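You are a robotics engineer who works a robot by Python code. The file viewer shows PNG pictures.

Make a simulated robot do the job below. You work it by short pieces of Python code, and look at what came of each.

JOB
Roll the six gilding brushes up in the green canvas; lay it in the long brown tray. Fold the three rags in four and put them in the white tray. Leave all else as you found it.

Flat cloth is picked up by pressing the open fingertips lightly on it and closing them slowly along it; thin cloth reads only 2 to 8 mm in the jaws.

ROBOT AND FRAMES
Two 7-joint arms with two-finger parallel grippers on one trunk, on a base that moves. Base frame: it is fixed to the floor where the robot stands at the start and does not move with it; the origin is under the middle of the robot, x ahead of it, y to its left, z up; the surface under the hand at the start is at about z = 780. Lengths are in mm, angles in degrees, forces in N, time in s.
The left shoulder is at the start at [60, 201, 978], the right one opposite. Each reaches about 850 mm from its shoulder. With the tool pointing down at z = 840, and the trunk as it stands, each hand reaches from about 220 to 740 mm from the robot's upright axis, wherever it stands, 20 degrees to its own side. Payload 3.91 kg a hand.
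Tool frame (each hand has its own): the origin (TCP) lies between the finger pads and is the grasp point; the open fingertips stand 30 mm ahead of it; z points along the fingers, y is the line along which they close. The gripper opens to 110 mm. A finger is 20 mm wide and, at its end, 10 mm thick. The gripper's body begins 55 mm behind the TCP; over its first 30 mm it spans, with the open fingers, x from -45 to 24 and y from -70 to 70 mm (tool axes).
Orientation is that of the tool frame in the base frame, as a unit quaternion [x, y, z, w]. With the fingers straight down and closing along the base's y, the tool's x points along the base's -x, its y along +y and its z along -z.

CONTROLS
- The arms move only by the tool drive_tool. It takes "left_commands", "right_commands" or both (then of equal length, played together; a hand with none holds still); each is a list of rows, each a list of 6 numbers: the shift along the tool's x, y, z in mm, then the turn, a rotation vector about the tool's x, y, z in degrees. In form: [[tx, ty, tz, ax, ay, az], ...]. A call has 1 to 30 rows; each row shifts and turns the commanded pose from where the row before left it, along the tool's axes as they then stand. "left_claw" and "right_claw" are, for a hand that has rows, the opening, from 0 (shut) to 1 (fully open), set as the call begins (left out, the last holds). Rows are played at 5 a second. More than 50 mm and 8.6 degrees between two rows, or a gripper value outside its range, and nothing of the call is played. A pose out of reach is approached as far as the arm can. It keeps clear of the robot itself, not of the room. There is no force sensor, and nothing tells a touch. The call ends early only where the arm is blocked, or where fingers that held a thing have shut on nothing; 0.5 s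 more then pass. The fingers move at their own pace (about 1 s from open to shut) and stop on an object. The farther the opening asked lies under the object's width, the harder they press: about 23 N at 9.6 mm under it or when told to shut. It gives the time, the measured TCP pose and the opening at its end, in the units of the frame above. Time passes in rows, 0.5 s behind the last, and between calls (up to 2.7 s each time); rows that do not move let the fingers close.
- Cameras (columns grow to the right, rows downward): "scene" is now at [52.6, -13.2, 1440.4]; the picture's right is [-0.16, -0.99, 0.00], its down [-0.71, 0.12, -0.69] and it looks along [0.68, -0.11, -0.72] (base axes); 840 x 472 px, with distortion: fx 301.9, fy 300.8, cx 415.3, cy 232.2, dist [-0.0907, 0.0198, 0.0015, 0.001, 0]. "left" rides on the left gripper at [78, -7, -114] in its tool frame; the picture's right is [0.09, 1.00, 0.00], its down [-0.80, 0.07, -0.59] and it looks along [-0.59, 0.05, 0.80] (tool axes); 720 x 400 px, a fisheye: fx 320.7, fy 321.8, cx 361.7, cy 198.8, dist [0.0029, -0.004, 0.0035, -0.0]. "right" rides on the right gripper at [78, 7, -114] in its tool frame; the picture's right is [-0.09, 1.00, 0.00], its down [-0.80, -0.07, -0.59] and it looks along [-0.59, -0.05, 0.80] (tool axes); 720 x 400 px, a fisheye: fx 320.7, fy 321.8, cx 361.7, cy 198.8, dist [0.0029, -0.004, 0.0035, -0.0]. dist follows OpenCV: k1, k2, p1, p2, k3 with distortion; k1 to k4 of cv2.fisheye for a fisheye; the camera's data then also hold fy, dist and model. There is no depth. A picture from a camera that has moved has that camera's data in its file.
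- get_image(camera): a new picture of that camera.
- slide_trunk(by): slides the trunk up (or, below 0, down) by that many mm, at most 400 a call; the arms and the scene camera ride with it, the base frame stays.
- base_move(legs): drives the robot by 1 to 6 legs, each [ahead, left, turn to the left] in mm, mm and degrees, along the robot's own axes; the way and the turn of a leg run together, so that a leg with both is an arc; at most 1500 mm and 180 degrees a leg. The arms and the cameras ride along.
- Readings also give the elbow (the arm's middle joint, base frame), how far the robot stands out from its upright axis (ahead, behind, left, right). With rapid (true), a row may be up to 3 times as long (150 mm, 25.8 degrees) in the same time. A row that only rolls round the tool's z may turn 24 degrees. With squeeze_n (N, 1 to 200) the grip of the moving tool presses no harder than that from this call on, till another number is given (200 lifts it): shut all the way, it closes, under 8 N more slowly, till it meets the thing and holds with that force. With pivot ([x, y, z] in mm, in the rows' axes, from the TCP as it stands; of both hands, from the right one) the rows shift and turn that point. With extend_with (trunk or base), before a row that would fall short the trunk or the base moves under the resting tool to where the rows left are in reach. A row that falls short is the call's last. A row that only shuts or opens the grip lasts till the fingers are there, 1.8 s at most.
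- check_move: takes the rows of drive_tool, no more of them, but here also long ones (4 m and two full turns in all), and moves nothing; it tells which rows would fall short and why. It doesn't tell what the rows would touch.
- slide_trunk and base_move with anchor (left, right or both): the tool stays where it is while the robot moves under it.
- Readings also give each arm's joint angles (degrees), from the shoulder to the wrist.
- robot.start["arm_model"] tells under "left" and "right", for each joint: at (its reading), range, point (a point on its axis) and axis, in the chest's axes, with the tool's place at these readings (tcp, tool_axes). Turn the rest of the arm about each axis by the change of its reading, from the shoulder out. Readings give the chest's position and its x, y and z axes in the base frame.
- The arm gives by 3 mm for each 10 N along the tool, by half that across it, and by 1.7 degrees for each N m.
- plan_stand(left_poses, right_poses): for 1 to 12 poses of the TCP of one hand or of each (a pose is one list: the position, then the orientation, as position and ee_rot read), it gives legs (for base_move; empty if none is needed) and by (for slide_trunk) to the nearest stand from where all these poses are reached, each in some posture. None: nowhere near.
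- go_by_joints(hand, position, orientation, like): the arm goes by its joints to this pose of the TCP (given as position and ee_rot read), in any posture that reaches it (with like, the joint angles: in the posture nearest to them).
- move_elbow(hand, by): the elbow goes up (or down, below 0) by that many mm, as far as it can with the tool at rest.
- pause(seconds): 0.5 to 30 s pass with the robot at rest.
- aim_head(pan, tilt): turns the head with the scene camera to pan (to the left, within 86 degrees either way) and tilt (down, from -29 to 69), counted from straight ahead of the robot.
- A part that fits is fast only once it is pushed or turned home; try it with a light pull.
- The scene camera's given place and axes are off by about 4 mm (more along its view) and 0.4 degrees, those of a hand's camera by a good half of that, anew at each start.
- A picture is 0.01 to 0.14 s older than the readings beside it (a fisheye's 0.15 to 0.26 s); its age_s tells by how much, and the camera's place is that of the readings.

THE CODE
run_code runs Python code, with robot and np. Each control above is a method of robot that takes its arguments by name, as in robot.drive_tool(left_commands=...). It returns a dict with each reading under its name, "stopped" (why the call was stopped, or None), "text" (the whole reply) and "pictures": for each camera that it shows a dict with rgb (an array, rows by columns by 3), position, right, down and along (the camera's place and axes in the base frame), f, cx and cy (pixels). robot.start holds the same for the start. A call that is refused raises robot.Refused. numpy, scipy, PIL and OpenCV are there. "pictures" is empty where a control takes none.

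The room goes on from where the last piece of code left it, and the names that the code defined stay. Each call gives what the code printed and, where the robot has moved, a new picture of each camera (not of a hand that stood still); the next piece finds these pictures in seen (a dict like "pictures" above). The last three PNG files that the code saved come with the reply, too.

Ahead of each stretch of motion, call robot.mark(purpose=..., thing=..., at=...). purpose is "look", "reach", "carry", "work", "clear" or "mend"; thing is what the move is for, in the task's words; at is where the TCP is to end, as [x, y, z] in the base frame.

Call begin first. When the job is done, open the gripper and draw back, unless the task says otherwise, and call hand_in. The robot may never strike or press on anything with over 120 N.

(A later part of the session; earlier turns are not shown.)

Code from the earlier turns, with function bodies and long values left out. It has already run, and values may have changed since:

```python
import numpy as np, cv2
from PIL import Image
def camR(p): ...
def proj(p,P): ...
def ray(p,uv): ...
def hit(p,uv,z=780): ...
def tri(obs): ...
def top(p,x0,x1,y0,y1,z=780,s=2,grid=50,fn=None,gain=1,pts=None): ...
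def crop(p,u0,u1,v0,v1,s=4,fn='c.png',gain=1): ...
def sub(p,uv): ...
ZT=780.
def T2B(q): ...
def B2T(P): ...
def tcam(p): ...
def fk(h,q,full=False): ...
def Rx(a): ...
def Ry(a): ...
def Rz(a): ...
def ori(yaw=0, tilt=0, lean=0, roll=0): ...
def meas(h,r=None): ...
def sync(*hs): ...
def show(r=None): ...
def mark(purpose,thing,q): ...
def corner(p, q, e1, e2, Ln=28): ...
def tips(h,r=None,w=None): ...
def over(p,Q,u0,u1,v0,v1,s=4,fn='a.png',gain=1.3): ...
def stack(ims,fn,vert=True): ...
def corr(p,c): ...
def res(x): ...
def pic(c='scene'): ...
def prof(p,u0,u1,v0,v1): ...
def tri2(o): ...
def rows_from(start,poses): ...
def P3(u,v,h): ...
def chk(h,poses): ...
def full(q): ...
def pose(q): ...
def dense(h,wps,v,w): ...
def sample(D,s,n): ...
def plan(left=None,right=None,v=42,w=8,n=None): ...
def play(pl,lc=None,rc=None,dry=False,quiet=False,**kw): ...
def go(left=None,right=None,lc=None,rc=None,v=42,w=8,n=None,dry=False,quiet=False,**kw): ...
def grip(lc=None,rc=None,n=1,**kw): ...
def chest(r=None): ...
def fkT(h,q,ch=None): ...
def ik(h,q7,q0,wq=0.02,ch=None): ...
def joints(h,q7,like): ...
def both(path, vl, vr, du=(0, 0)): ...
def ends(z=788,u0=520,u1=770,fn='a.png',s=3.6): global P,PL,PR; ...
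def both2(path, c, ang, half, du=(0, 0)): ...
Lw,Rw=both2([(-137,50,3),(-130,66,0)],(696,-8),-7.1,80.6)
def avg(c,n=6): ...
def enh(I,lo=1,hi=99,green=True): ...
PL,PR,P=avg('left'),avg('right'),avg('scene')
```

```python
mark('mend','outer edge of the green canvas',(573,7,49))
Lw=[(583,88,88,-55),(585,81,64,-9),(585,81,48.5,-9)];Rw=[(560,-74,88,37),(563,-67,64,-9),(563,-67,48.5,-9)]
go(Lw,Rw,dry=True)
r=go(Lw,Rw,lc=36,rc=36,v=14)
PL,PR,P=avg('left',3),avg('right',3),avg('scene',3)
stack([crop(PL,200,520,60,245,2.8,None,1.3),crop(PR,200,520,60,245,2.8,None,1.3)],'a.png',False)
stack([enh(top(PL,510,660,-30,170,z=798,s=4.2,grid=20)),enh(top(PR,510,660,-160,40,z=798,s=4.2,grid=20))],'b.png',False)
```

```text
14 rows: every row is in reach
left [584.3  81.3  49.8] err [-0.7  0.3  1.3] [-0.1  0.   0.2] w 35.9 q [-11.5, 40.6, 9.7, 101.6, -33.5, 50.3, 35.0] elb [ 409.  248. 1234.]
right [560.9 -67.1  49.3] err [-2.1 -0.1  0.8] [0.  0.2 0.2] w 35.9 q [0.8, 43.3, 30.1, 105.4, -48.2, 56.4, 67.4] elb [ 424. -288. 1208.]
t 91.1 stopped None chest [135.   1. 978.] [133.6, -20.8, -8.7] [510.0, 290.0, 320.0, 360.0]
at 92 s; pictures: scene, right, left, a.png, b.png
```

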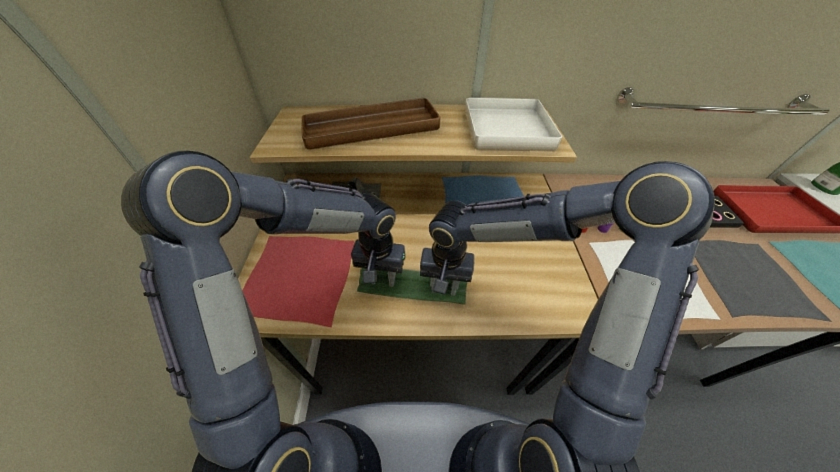

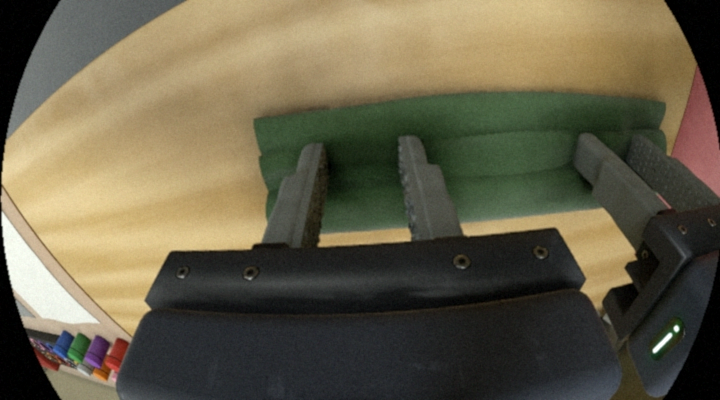

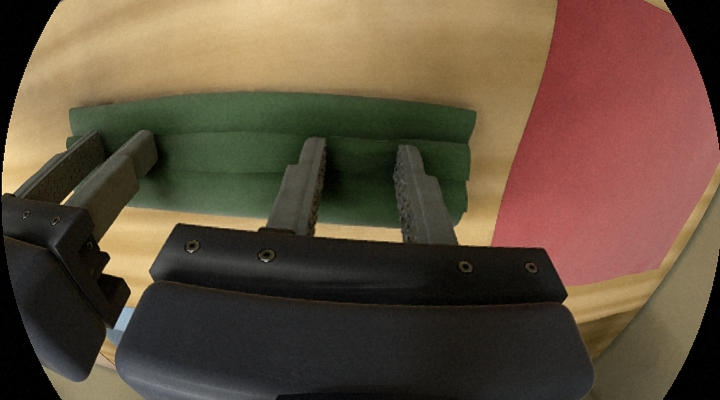

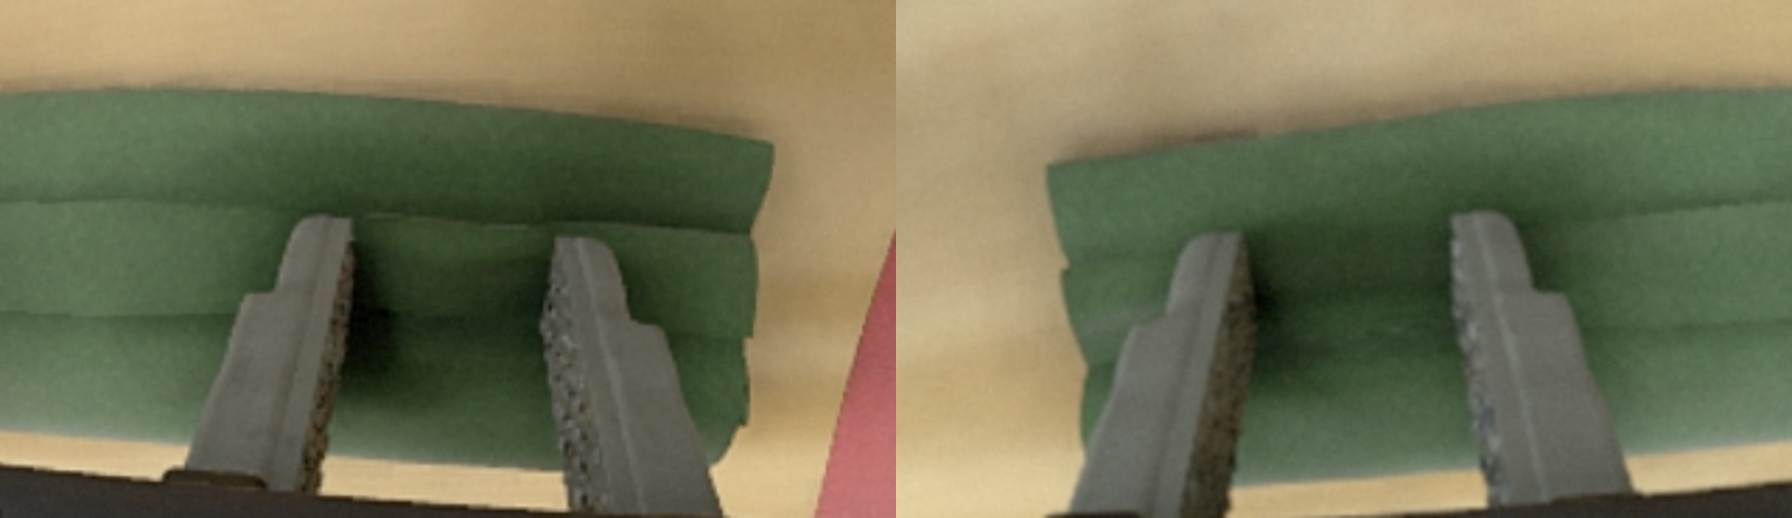

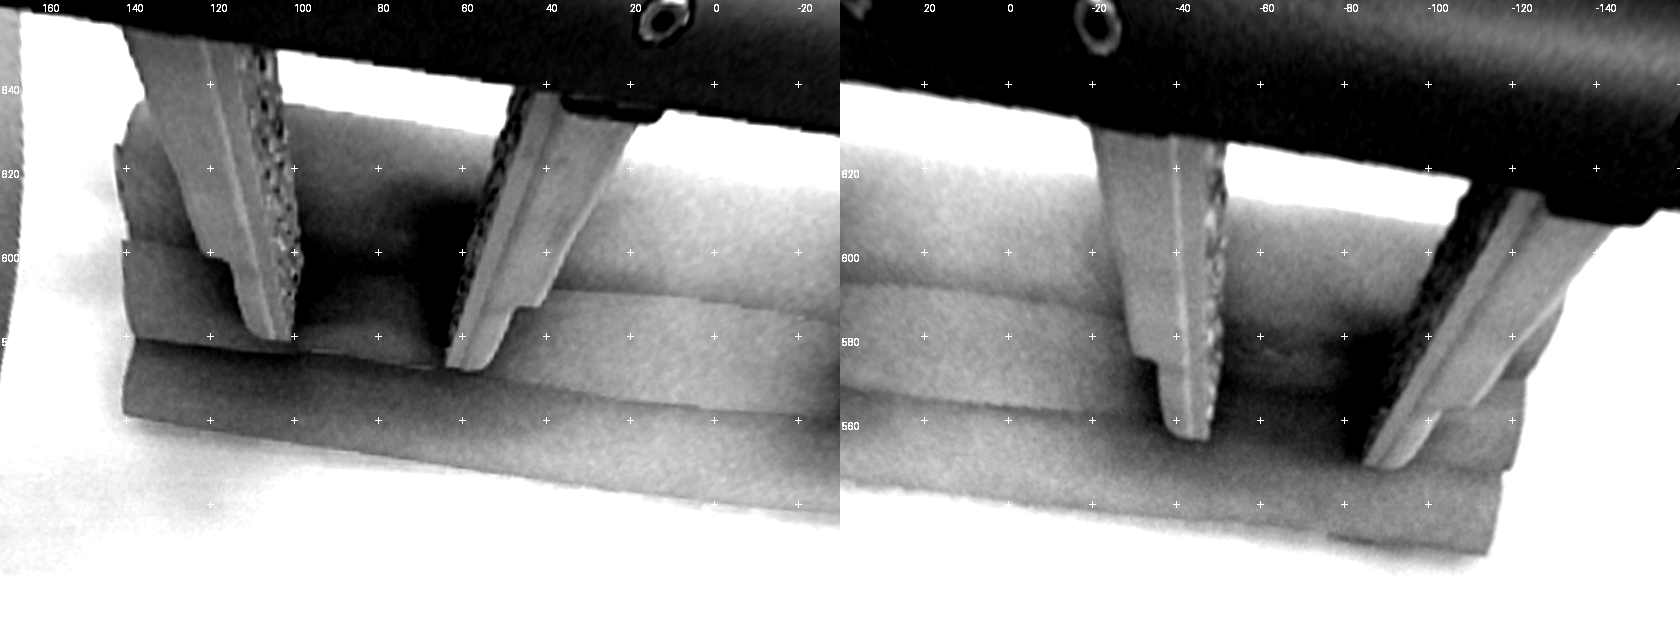

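```python
r=go([(584,74,47.8,-9)],[(564,-60,47.6,-9)],lc=0,rc=0,n=11,squeeze_n=7)
PL,PR=pic('left'),pic('right')
I1=[crop(PL,200,520,60,245,2.8,None,1.3),crop(PR,200,520,60,245,2.8,None,1.3)];stack(I1,'a.png',False)
```

```text
left [583.5  74.9  48.7] err [-0.5  0.9  0.9] [0.5 0.1 0.1] w 2.4 q [-12.7, 41.3, 9.5, 101.2, -33.6, 50.8, 35.9] elb [ 411.  243. 1233.]
right [562.6 -60.3  48.6] err [-1.4 -0.3  1. ] [0.  0.3 0.2] w 3.1 q [-0.3, 44.1, 29.8, 104.4, -48.0, 56.8, 67.8] elb [ 428. -284. 1206.]
t 96.8 stopped None chest [135.   1. 978.] [133.6, -20.8, -8.7] [510.0, 290.0, 310.0, 360.0]
at 97 s; pictures: scene, right, left, a.png
```

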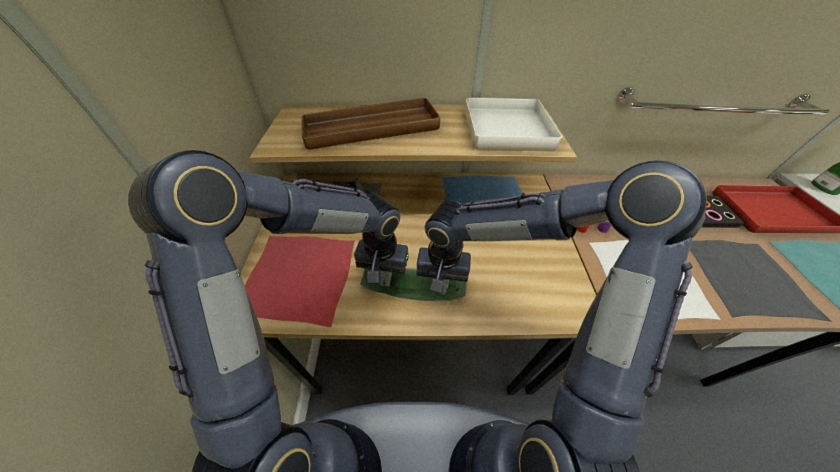

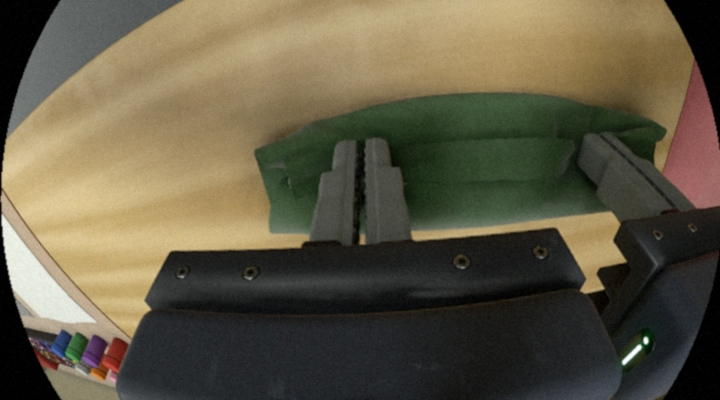

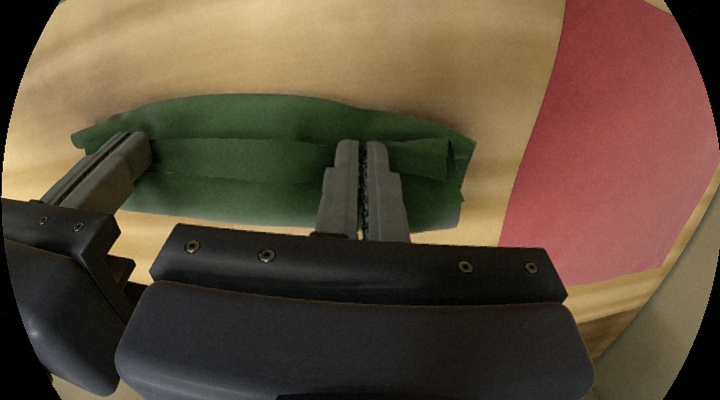

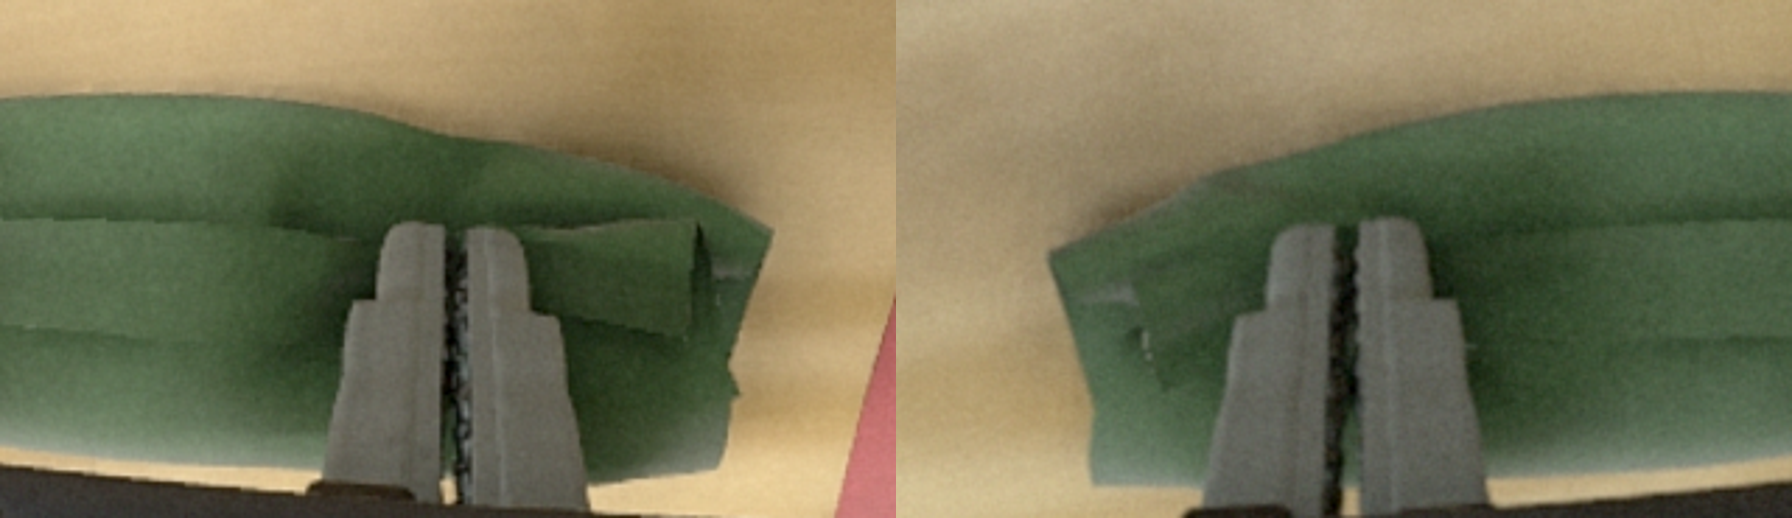

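```python
mark('mend','outer edge of the green canvas',(588,6,72))
r=go([(587,74,58,-9),(596,72,70,-9)],[(567,-60,58,-9),(576,-62,70,-9)],v=8,squeeze_n=12)
PL,PR,P=avg('left',3),avg('right',3),avg('scene',3)
stack([crop(PL,130,500,40,245,3.5,None,1.3),crop(PR,220,590,40,245,3.5,None,1.3)],'a.png')
```

```text
left [595.8  72.   70.2] err [-0.2  0.   0.2] [-0.1  0.2  0.1] w 2.0 q [-12.5, 40.3, 10.7, 97.7, -31.7, 54.8, 33.7] elb [ 407.  245. 1236.]
right [574.7 -62.6  70.5] err [-1.3 -0.6  0.5] [-0.1 -0.1  0.2] w 2.7 q [-0.2, 42.4, 30.9, 101.6, -45.9, 60.0, 64.9] elb [ 421. -286. 1213.]
t 98.1 stopped None chest [135.   1. 978.] [133.6, -20.8, -8.7] [520.0, 290.0, 310.0, 360.0]
at 98 s; pictures: scene, right, left, a.png
```

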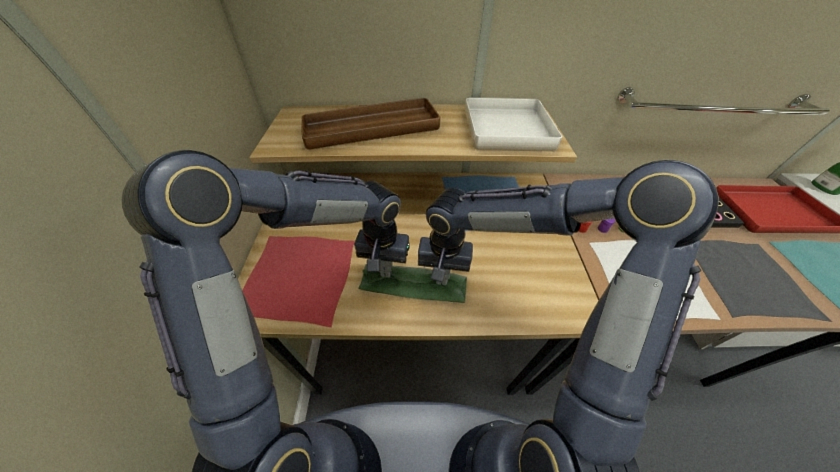

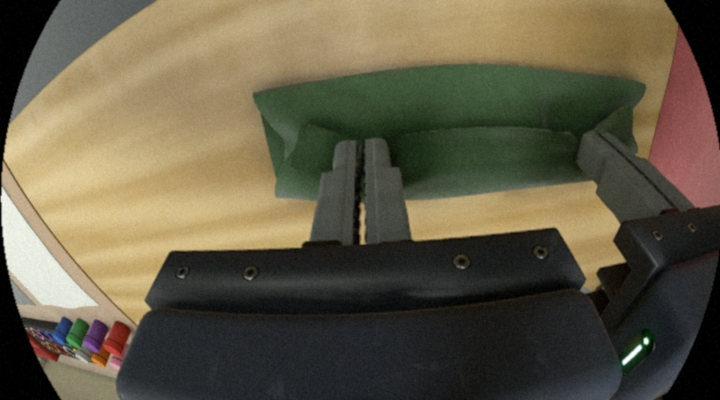

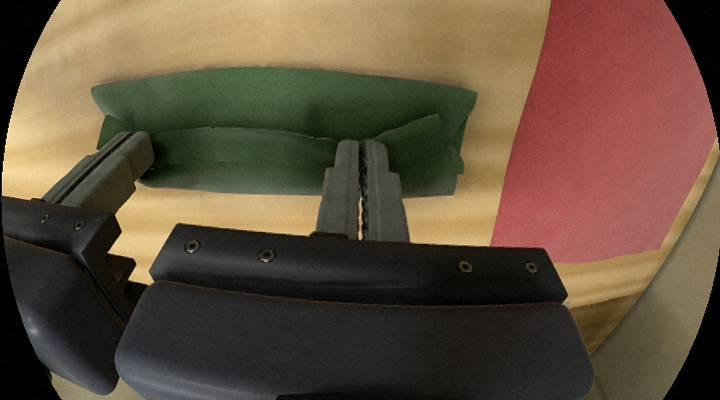

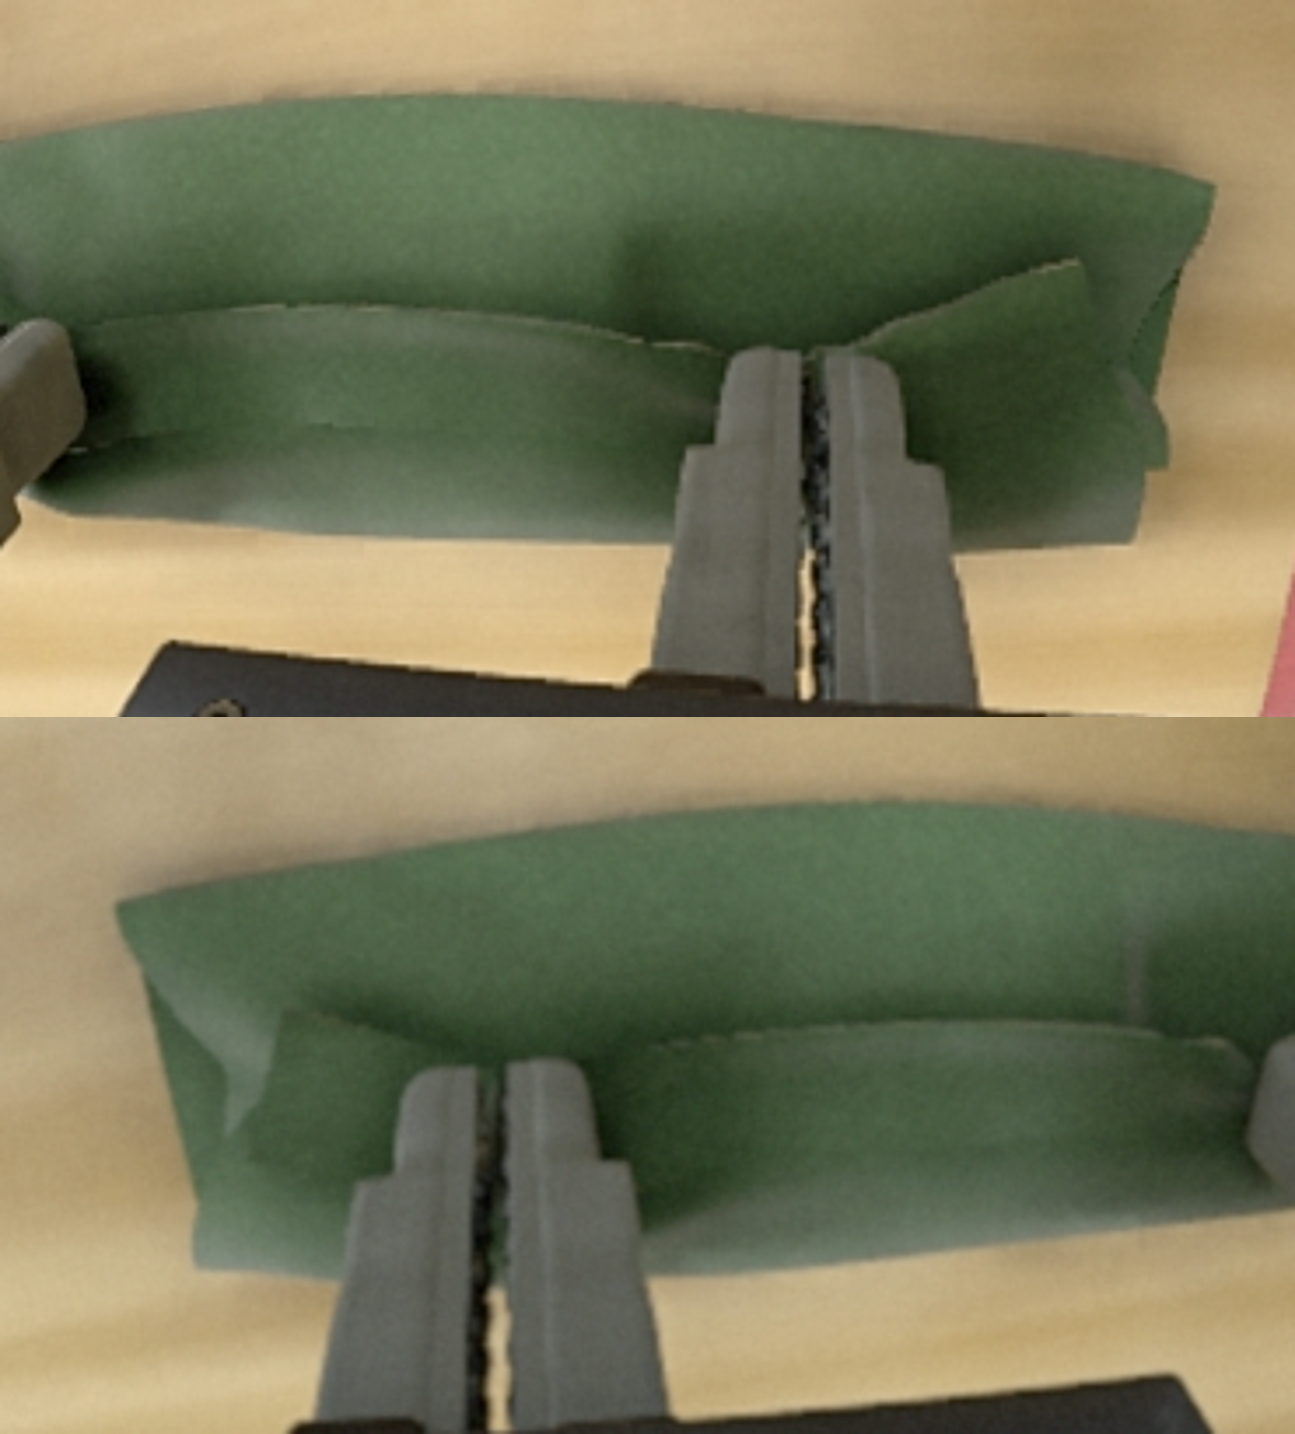

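```python
def both3(path,c=(574,7),ang=-8.5,half=67.7):
    # hands closing along the edge; rows: t (tip), tip h, pointing angle (+ ahead)
    d=np.array([np.cos(np.radians(ang)),np.sin(np.radians(ang))]);n=np.array([-d[1],d[0]]);Lw=[];Rw=[]
    for t_,h_,a_ in path:
        s_,c_=np.sin(np.radians(a_)),np.cos(np.radians(a_));m=np.array(c)+d*(t_-30*s_)
        Lw.append((*(m+n*half),h_+30*c_,-9,a_));Rw.append((*(m-n*half),h_+30*c_,-9,a_))
    return Lw,Rw
Lw,Rw=both3([(27,60,0),(42,74,0)])
r=go(Lw,Rw,v=10)
PL,PR,P=avg('left',3),avg('right',3),avg('scene',3)
stack([crop(PL,130,500,10,215,3.5,None,1.3),crop(PR,220,590,10,215,3.5,None,1.3)],'a.png')
crop(P,340,490,230,320,9,'c.png',1.2)
```

```text
left [625.3  68.3 103.7] err [-0.2  0.6 -0.3] [-0.1  0.2  0.1] w 2.0 q [-12.8, 40.9, 11.7, 89.0, -29.6, 62.4, 30.1] elb [ 409.  243. 1235.]
right [603.9 -66.1 103.8] err [-1.6  0.  -0.2] [-0.1 -0.1  0.2] w 2.7 q [-0.2, 42.0, 31.8, 93.9, -42.9, 66.4, 59.3] elb [ 419. -286. 1214.]
t 100.0 stopped None chest [136.   1. 978.] [133.6, -20.8, -8.7] [550.0, 290.0, 310.0, 360.0]
at 100 s; pictures: scene, right, left, a.png, c.png
```

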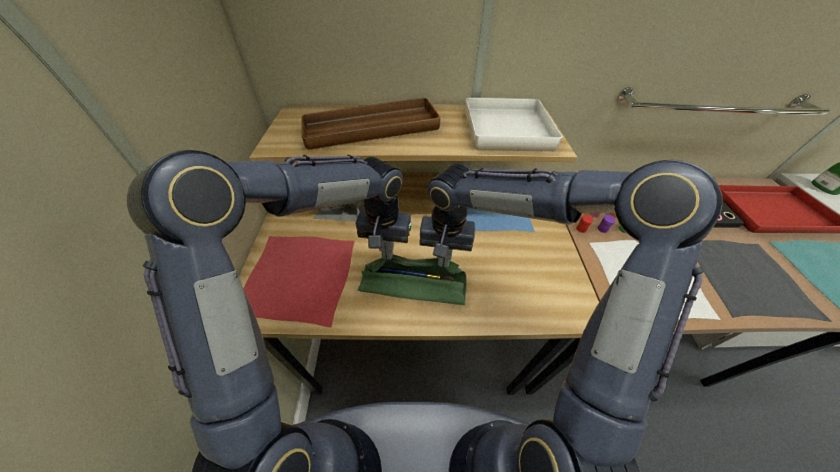

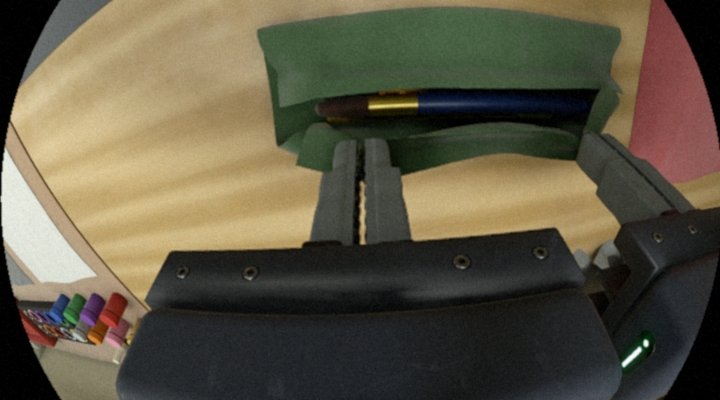

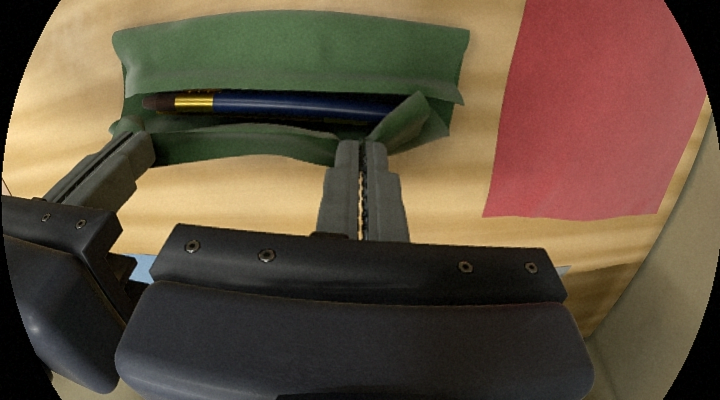

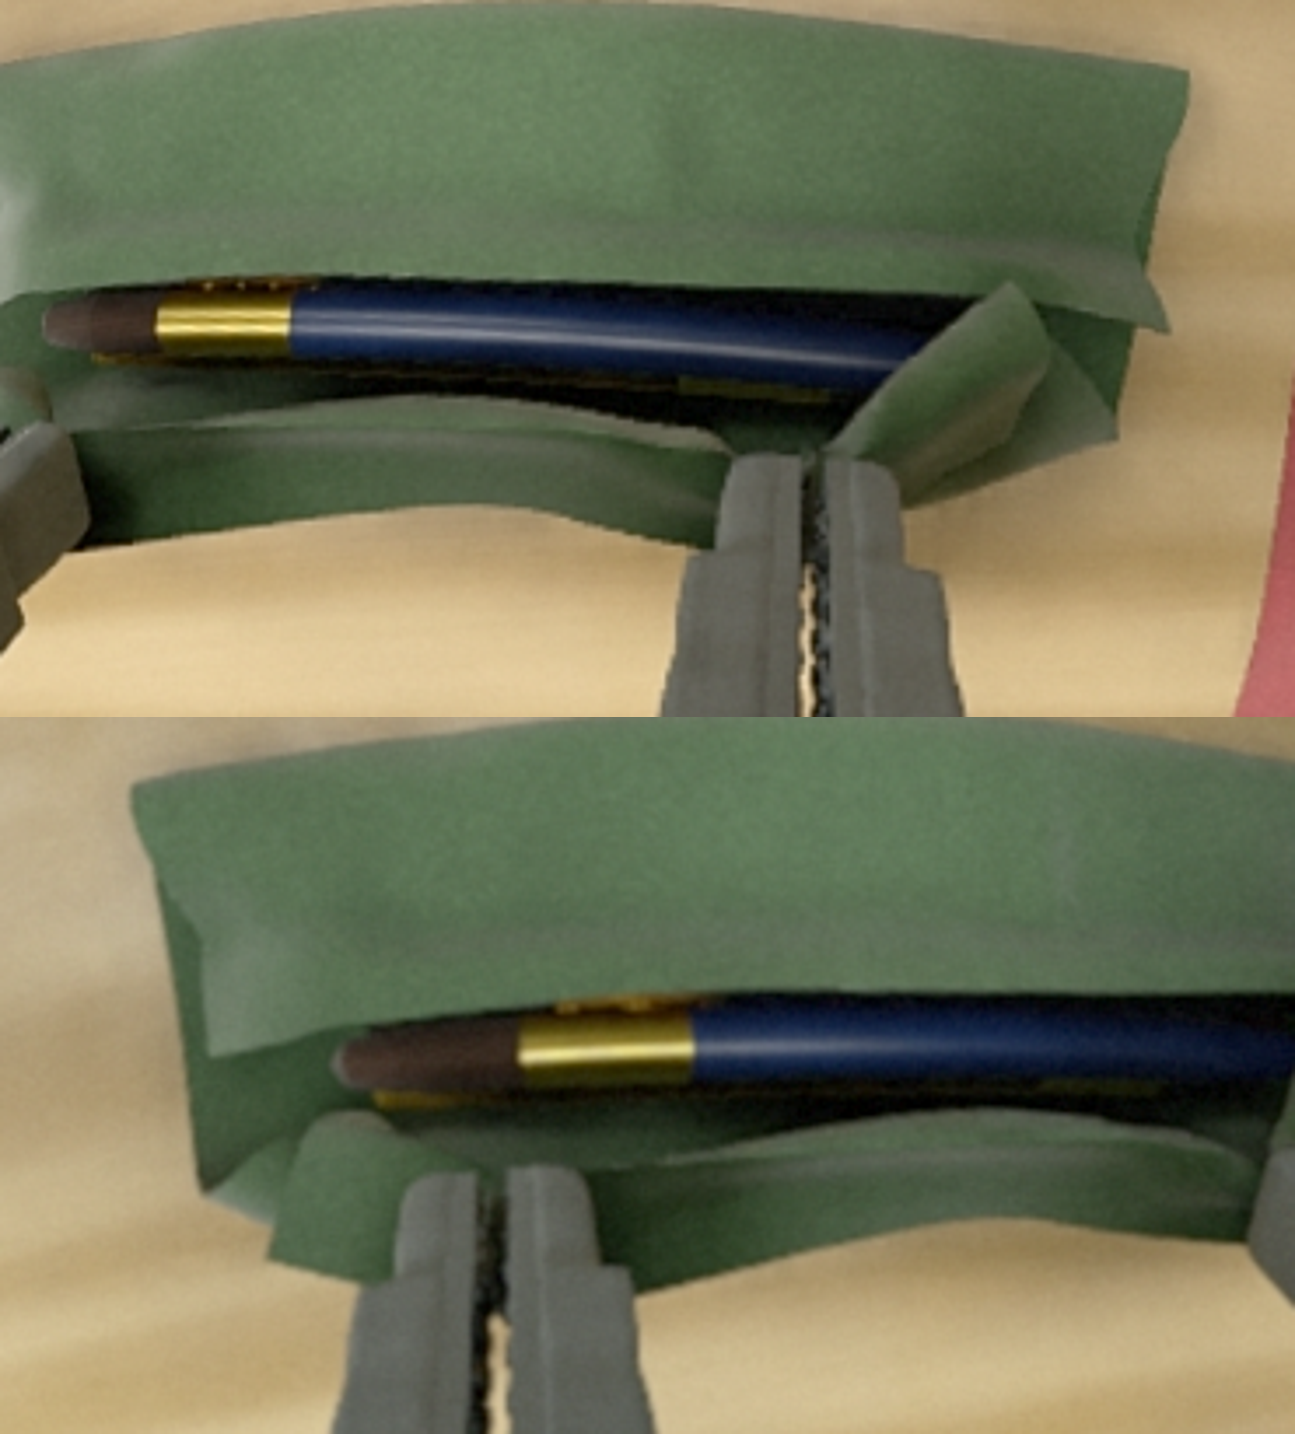

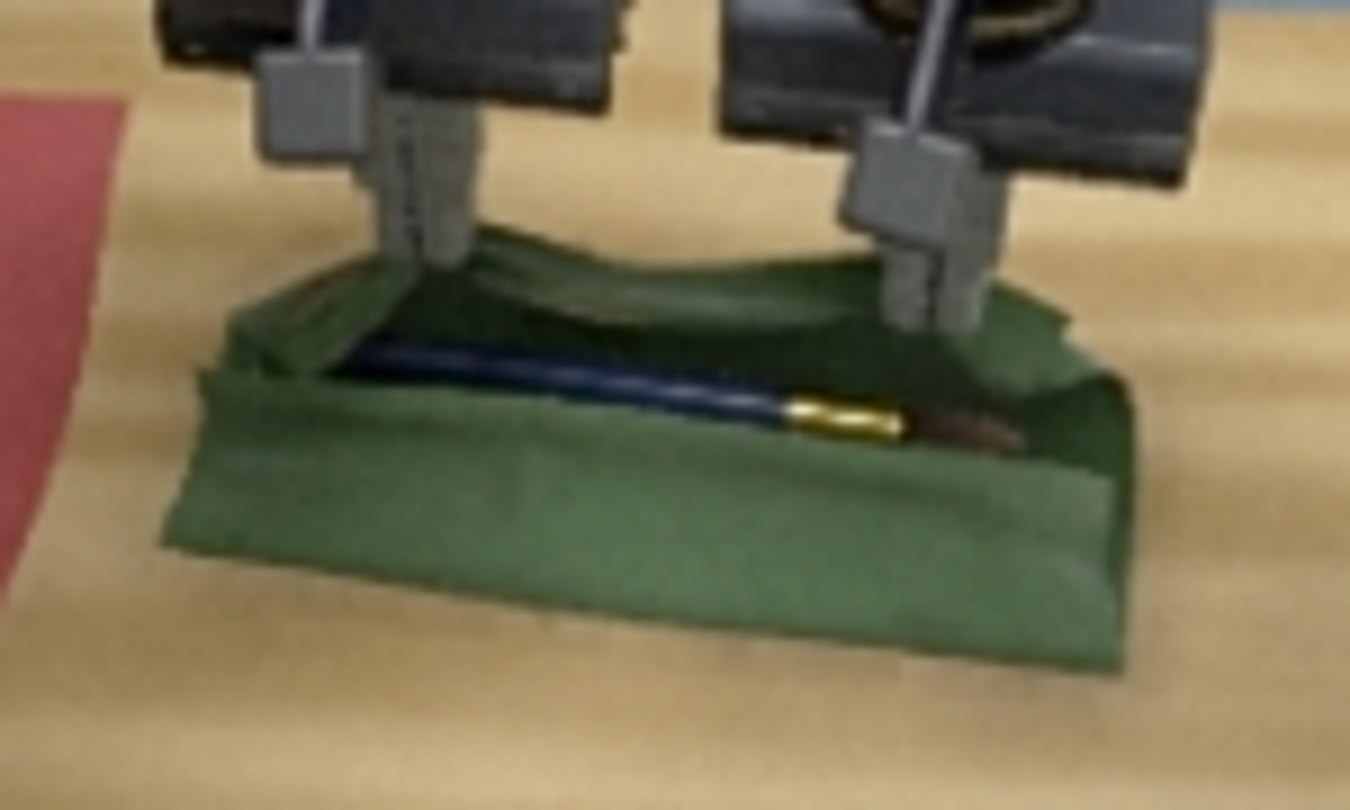

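```python
def cl(x,y): return (130+x/3.5-.5,10+y/3.5-.5)
def cr(x,y): return (220+x/3.5-.5,10+(y-717)/3.5-.5)
def cs(x,y): return (340+x/9-.5,230+y/9-.5)
for nm,o in dict(ferrule_blue=[(PL,cl(291,323)),(PR,cr(692,1054)),(P,cs(785,410))],ferrule2=[(PL,cl(157,322)),(PR,cr(519,1064)),(P,cs(903,424))],innerR=[(PR,cr(210,1056)),(P,cs(1112,477)),(PL,cl(-5,305))],innerL=[(PL,cl(1168,330)),(P,cs(197,372)),(PR,(622,93))],rearR=[(PR,cr(131,790)),(P,cs(1125,672)),(PL,(111,36))],rearL=[(PL,cl(1188,71)),(P,cs(162,545)),(PR,(620,29))]).items():
    X,e=tri(o);print(nm,(X-[0,0,ZT]).round(1),e)
for z in(785,795,805,815):
    print(z,'inner edge',hit(P,[cs(650,414)],z)[0,:2].round(1),hit(PL,[cl(600,279)],z)[0,:2].round(1),'rear',hit(P,[cs(650,622)],z)[0,:2].round(1),hit(PL,[cl(600,3)],z)[0,:2].round(1))
```

```text
ferrule_blue [601.5 -29.8  25.2] [array([0.6, 1.3]), array([ 1.1, -2.5]), array([ 0.5, -0.2])]
ferrule2 [596.4 -61.   25.3] [array([-0.,  2.]), array([-0.2, -2.4]), array([ 0., -0.])]
innerR [ 587.4 -119.7    8.3] [array([1.8, 0.5]), array([-0. ,  0.8]), array([-1.5,  1.9])]
innerL [618.3 137.6  17.8] [array([-0.3,  0.3]), array([-0.1, -0.2]), array([-0.2, -0.8])]
rearR [ 532.1 -118.7    5.6] [array([-0.3,  0.5]), array([ 0.3, -0.5]), array([ 1., -2.])]
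rearL [569.6 143.4   4.9] [array([-0.1,  0.8]), array([-0.1, -0.2]), array([-0.3, -1.2])]
785 inner edge [612.7   9. ] [606.   27.9] rear [546.    8.4] [551.6  34.8]
795 inner edge [606.2   8.9] [603.2  30.1] rear [540.5   8.3] [551.3  36.7]
805 inner edge [599.6   8.7] [600.4  32.3] rear [535.    8.1] [551.   38.5]
815 inner edge [593.1   8.6] [597.6  34.5] rear [529.4   8. ] [550.8  40.4]
at 100 s; pictures: none, as the robot has not moved
```

```python
mark('work','green canvas, wound round the brushes',(604,3,124))
Lw,Rw=both3([(39,85,0),(31,95,0)])
r=go(Lw,Rw,v=6)
def look3(v0=0,v1=205):
    global PL,PR,P
    PL,PR,P=avg('left',3),avg('right',3),avg('scene',3)
    stack([crop(PL,130,500,v0,v1,3.5,None,1.3),crop(PR,220,590,v0,v1,3.5,None,1.3)],'a.png')
    crop(P,340,490,230,320,9,'c.png',1.2)
look3()
```

```text
left [615.1  70.1 124.7] err [ 0.4  0.7 -0.3] [-0.1  0.2 -0.1] w 2.0 q [-13.4, 37.7, 12.3, 90.1, -28.7, 64.4, 30.1] elb [ 395.  248. 1246.]
right [592.8 -65.  124.9] err [-1.8 -0.4 -0.1] [-0.1 -0.1  0.2] w 2.7 q [0.2, 39.4, 34.3, 94.8, -41.9, 68.9, 60.0] elb [ 407. -291. 1223.]
t 101.5 stopped None chest [135.   1. 978.] [133.6, -20.8, -8.7] [540.0, 290.0, 320.0, 370.0]
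at 102 s; pictures: scene, right, left, a.png, c.png
```

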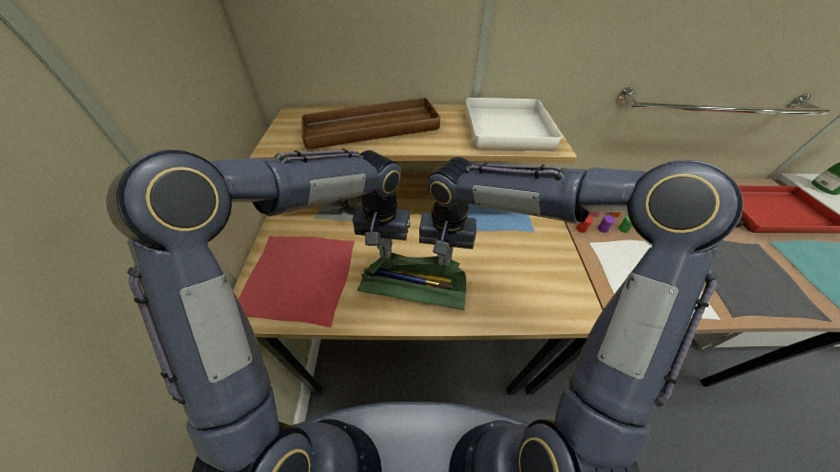

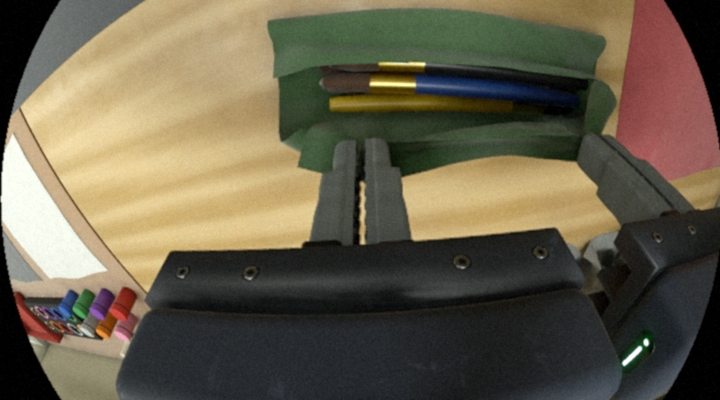

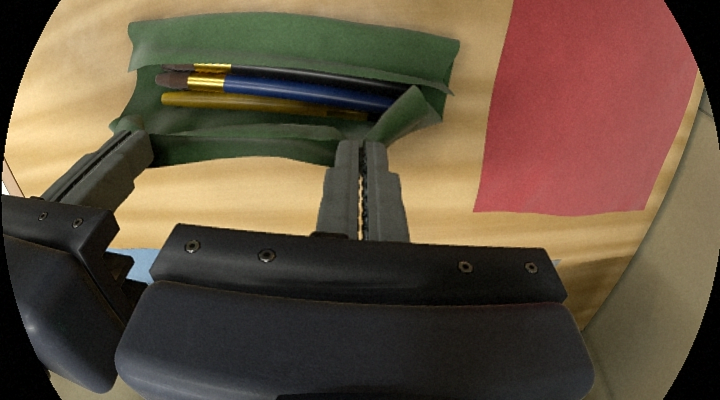

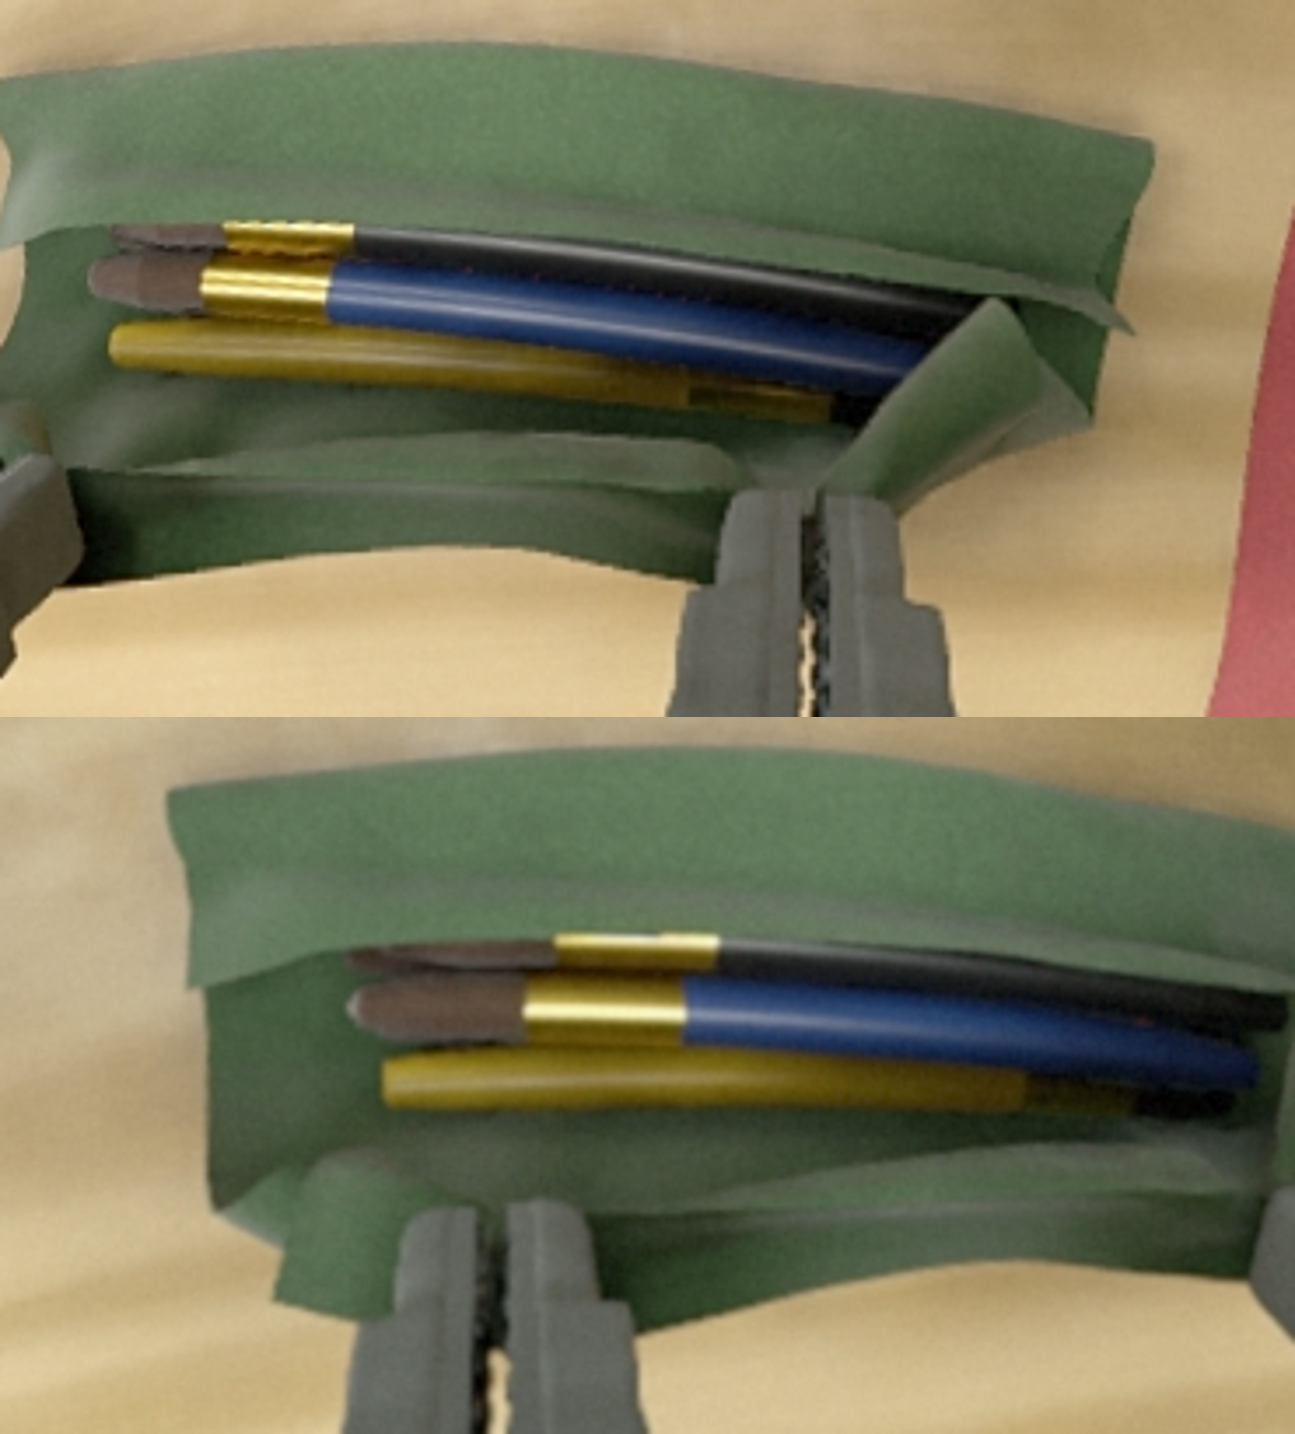

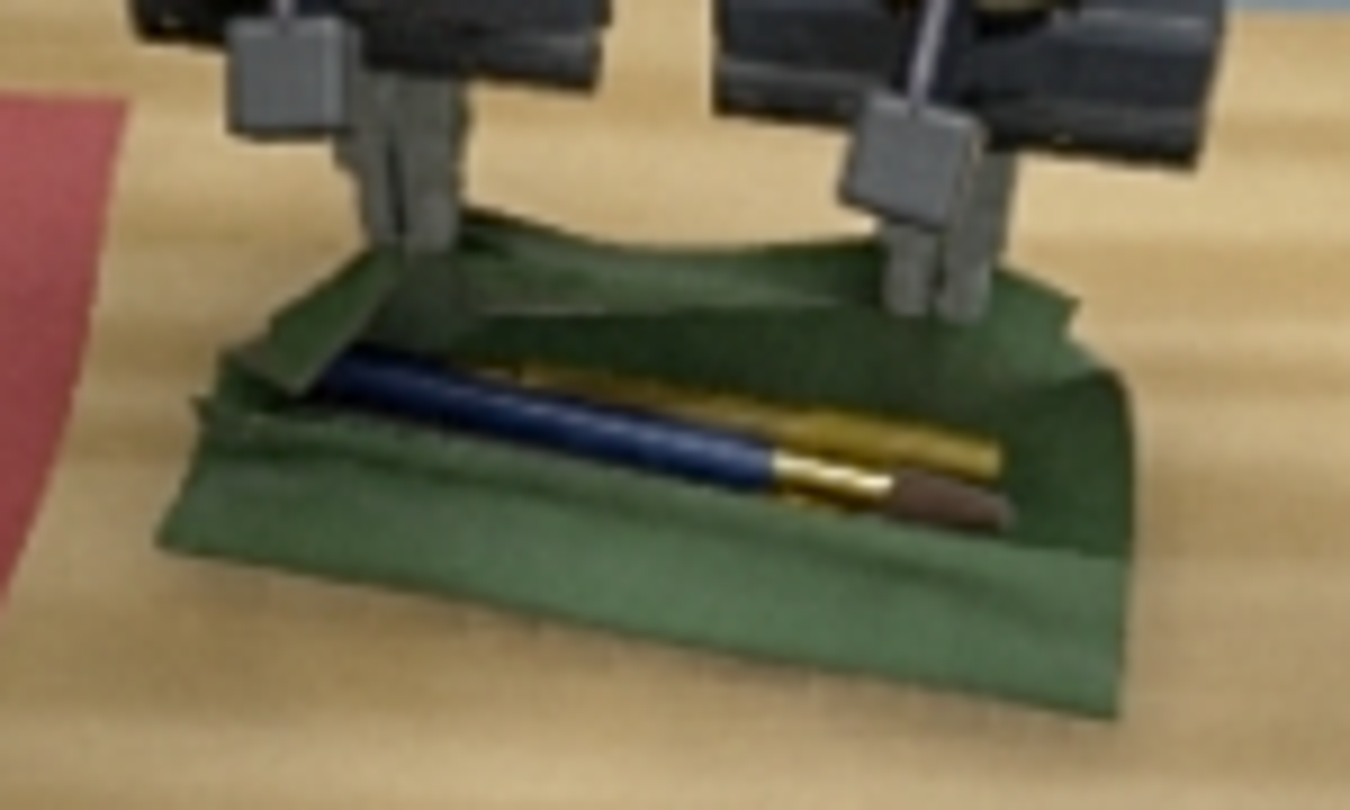

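```python
def cl(x,y): return (130+x/3.5-.5,y/3.5-.5)
def cr(x,y): return (220+x/3.5-.5,(y-717)/3.5-.5)
for nm,o in dict(blue_f=[(PL,cl(328,291)),(PR,cr(685,1012)),(P,cs(773,470))],black_f=[(PL,cl(353,243)),(PR,cr(718,950))],yel_end=[(PL,cl(112,343)),(PR,cr(384,1084)),(P,cs(1000,456))],yel_f=[(PL,cl(688,386)),(PR,cr(1026,1090)),(P,cs(525,372))],innerR=[(PR,cr(190,988)),(P,cs(1128,557)),(PL,cl(-5,252))],innerL=[(PL,cl(1136,333)),(P,cs(190,397))],rearR=[(PR,cr(167,792)),(P,cs(1118,718)),(PL,(128,23))],rearL=[(PL,cl(1153,142)),(P,cs(156,545)),(PR,(605,38))]).items():
    X,e=tri(o);print(nm,(X-[0,0,ZT]).round(1),e)
stack([top(PL,490,670,-150,170,z=800,s=4,grid=20,gain=1.3),top(P,490,670,-150,170,z=800,s=4,grid=20,gain=1.3)],'a.png')
```

```text
blue_f [583.3 -26.   24.7] [array([ 1.2, -0.2]), array([ 0.2, -1.8]), array([ 0.5, -0.5])]
black_f [573.4 -18.2  26.6] [array([ 0. , -0.6]), array([0. , 0.6])]
yel_end [586.1 -86.7  23. ] [array([-0.7,  1.3]), array([0.5, 0.1]), array([-0.1,  0.4])]
yel_f [614.8  44.6  22.1] [array([-0.8,  0.8]), array([ 0.1, -0. ]), array([-0.2,  0.2])]
innerR [ 557.8 -119.8   16.5] [array([1.2, 0.7]), array([-0.1,  0.6]), array([-1.2,  1. ])]
innerL [607.  137.7  21.2] [array([-0.1, -0. ]), array([-0., -0.])]
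rearR [ 517.3 -114.8    5.3] [array([ 0.2, -0.2]), array([0., 0.]), array([-0.1,  0.2])]
rearL [570.1 145.    4.7] [array([0.5, 1. ]), array([ 0. , -0.4]), array([-0.8, -1.9])]
at 102 s; pictures: a.png
```

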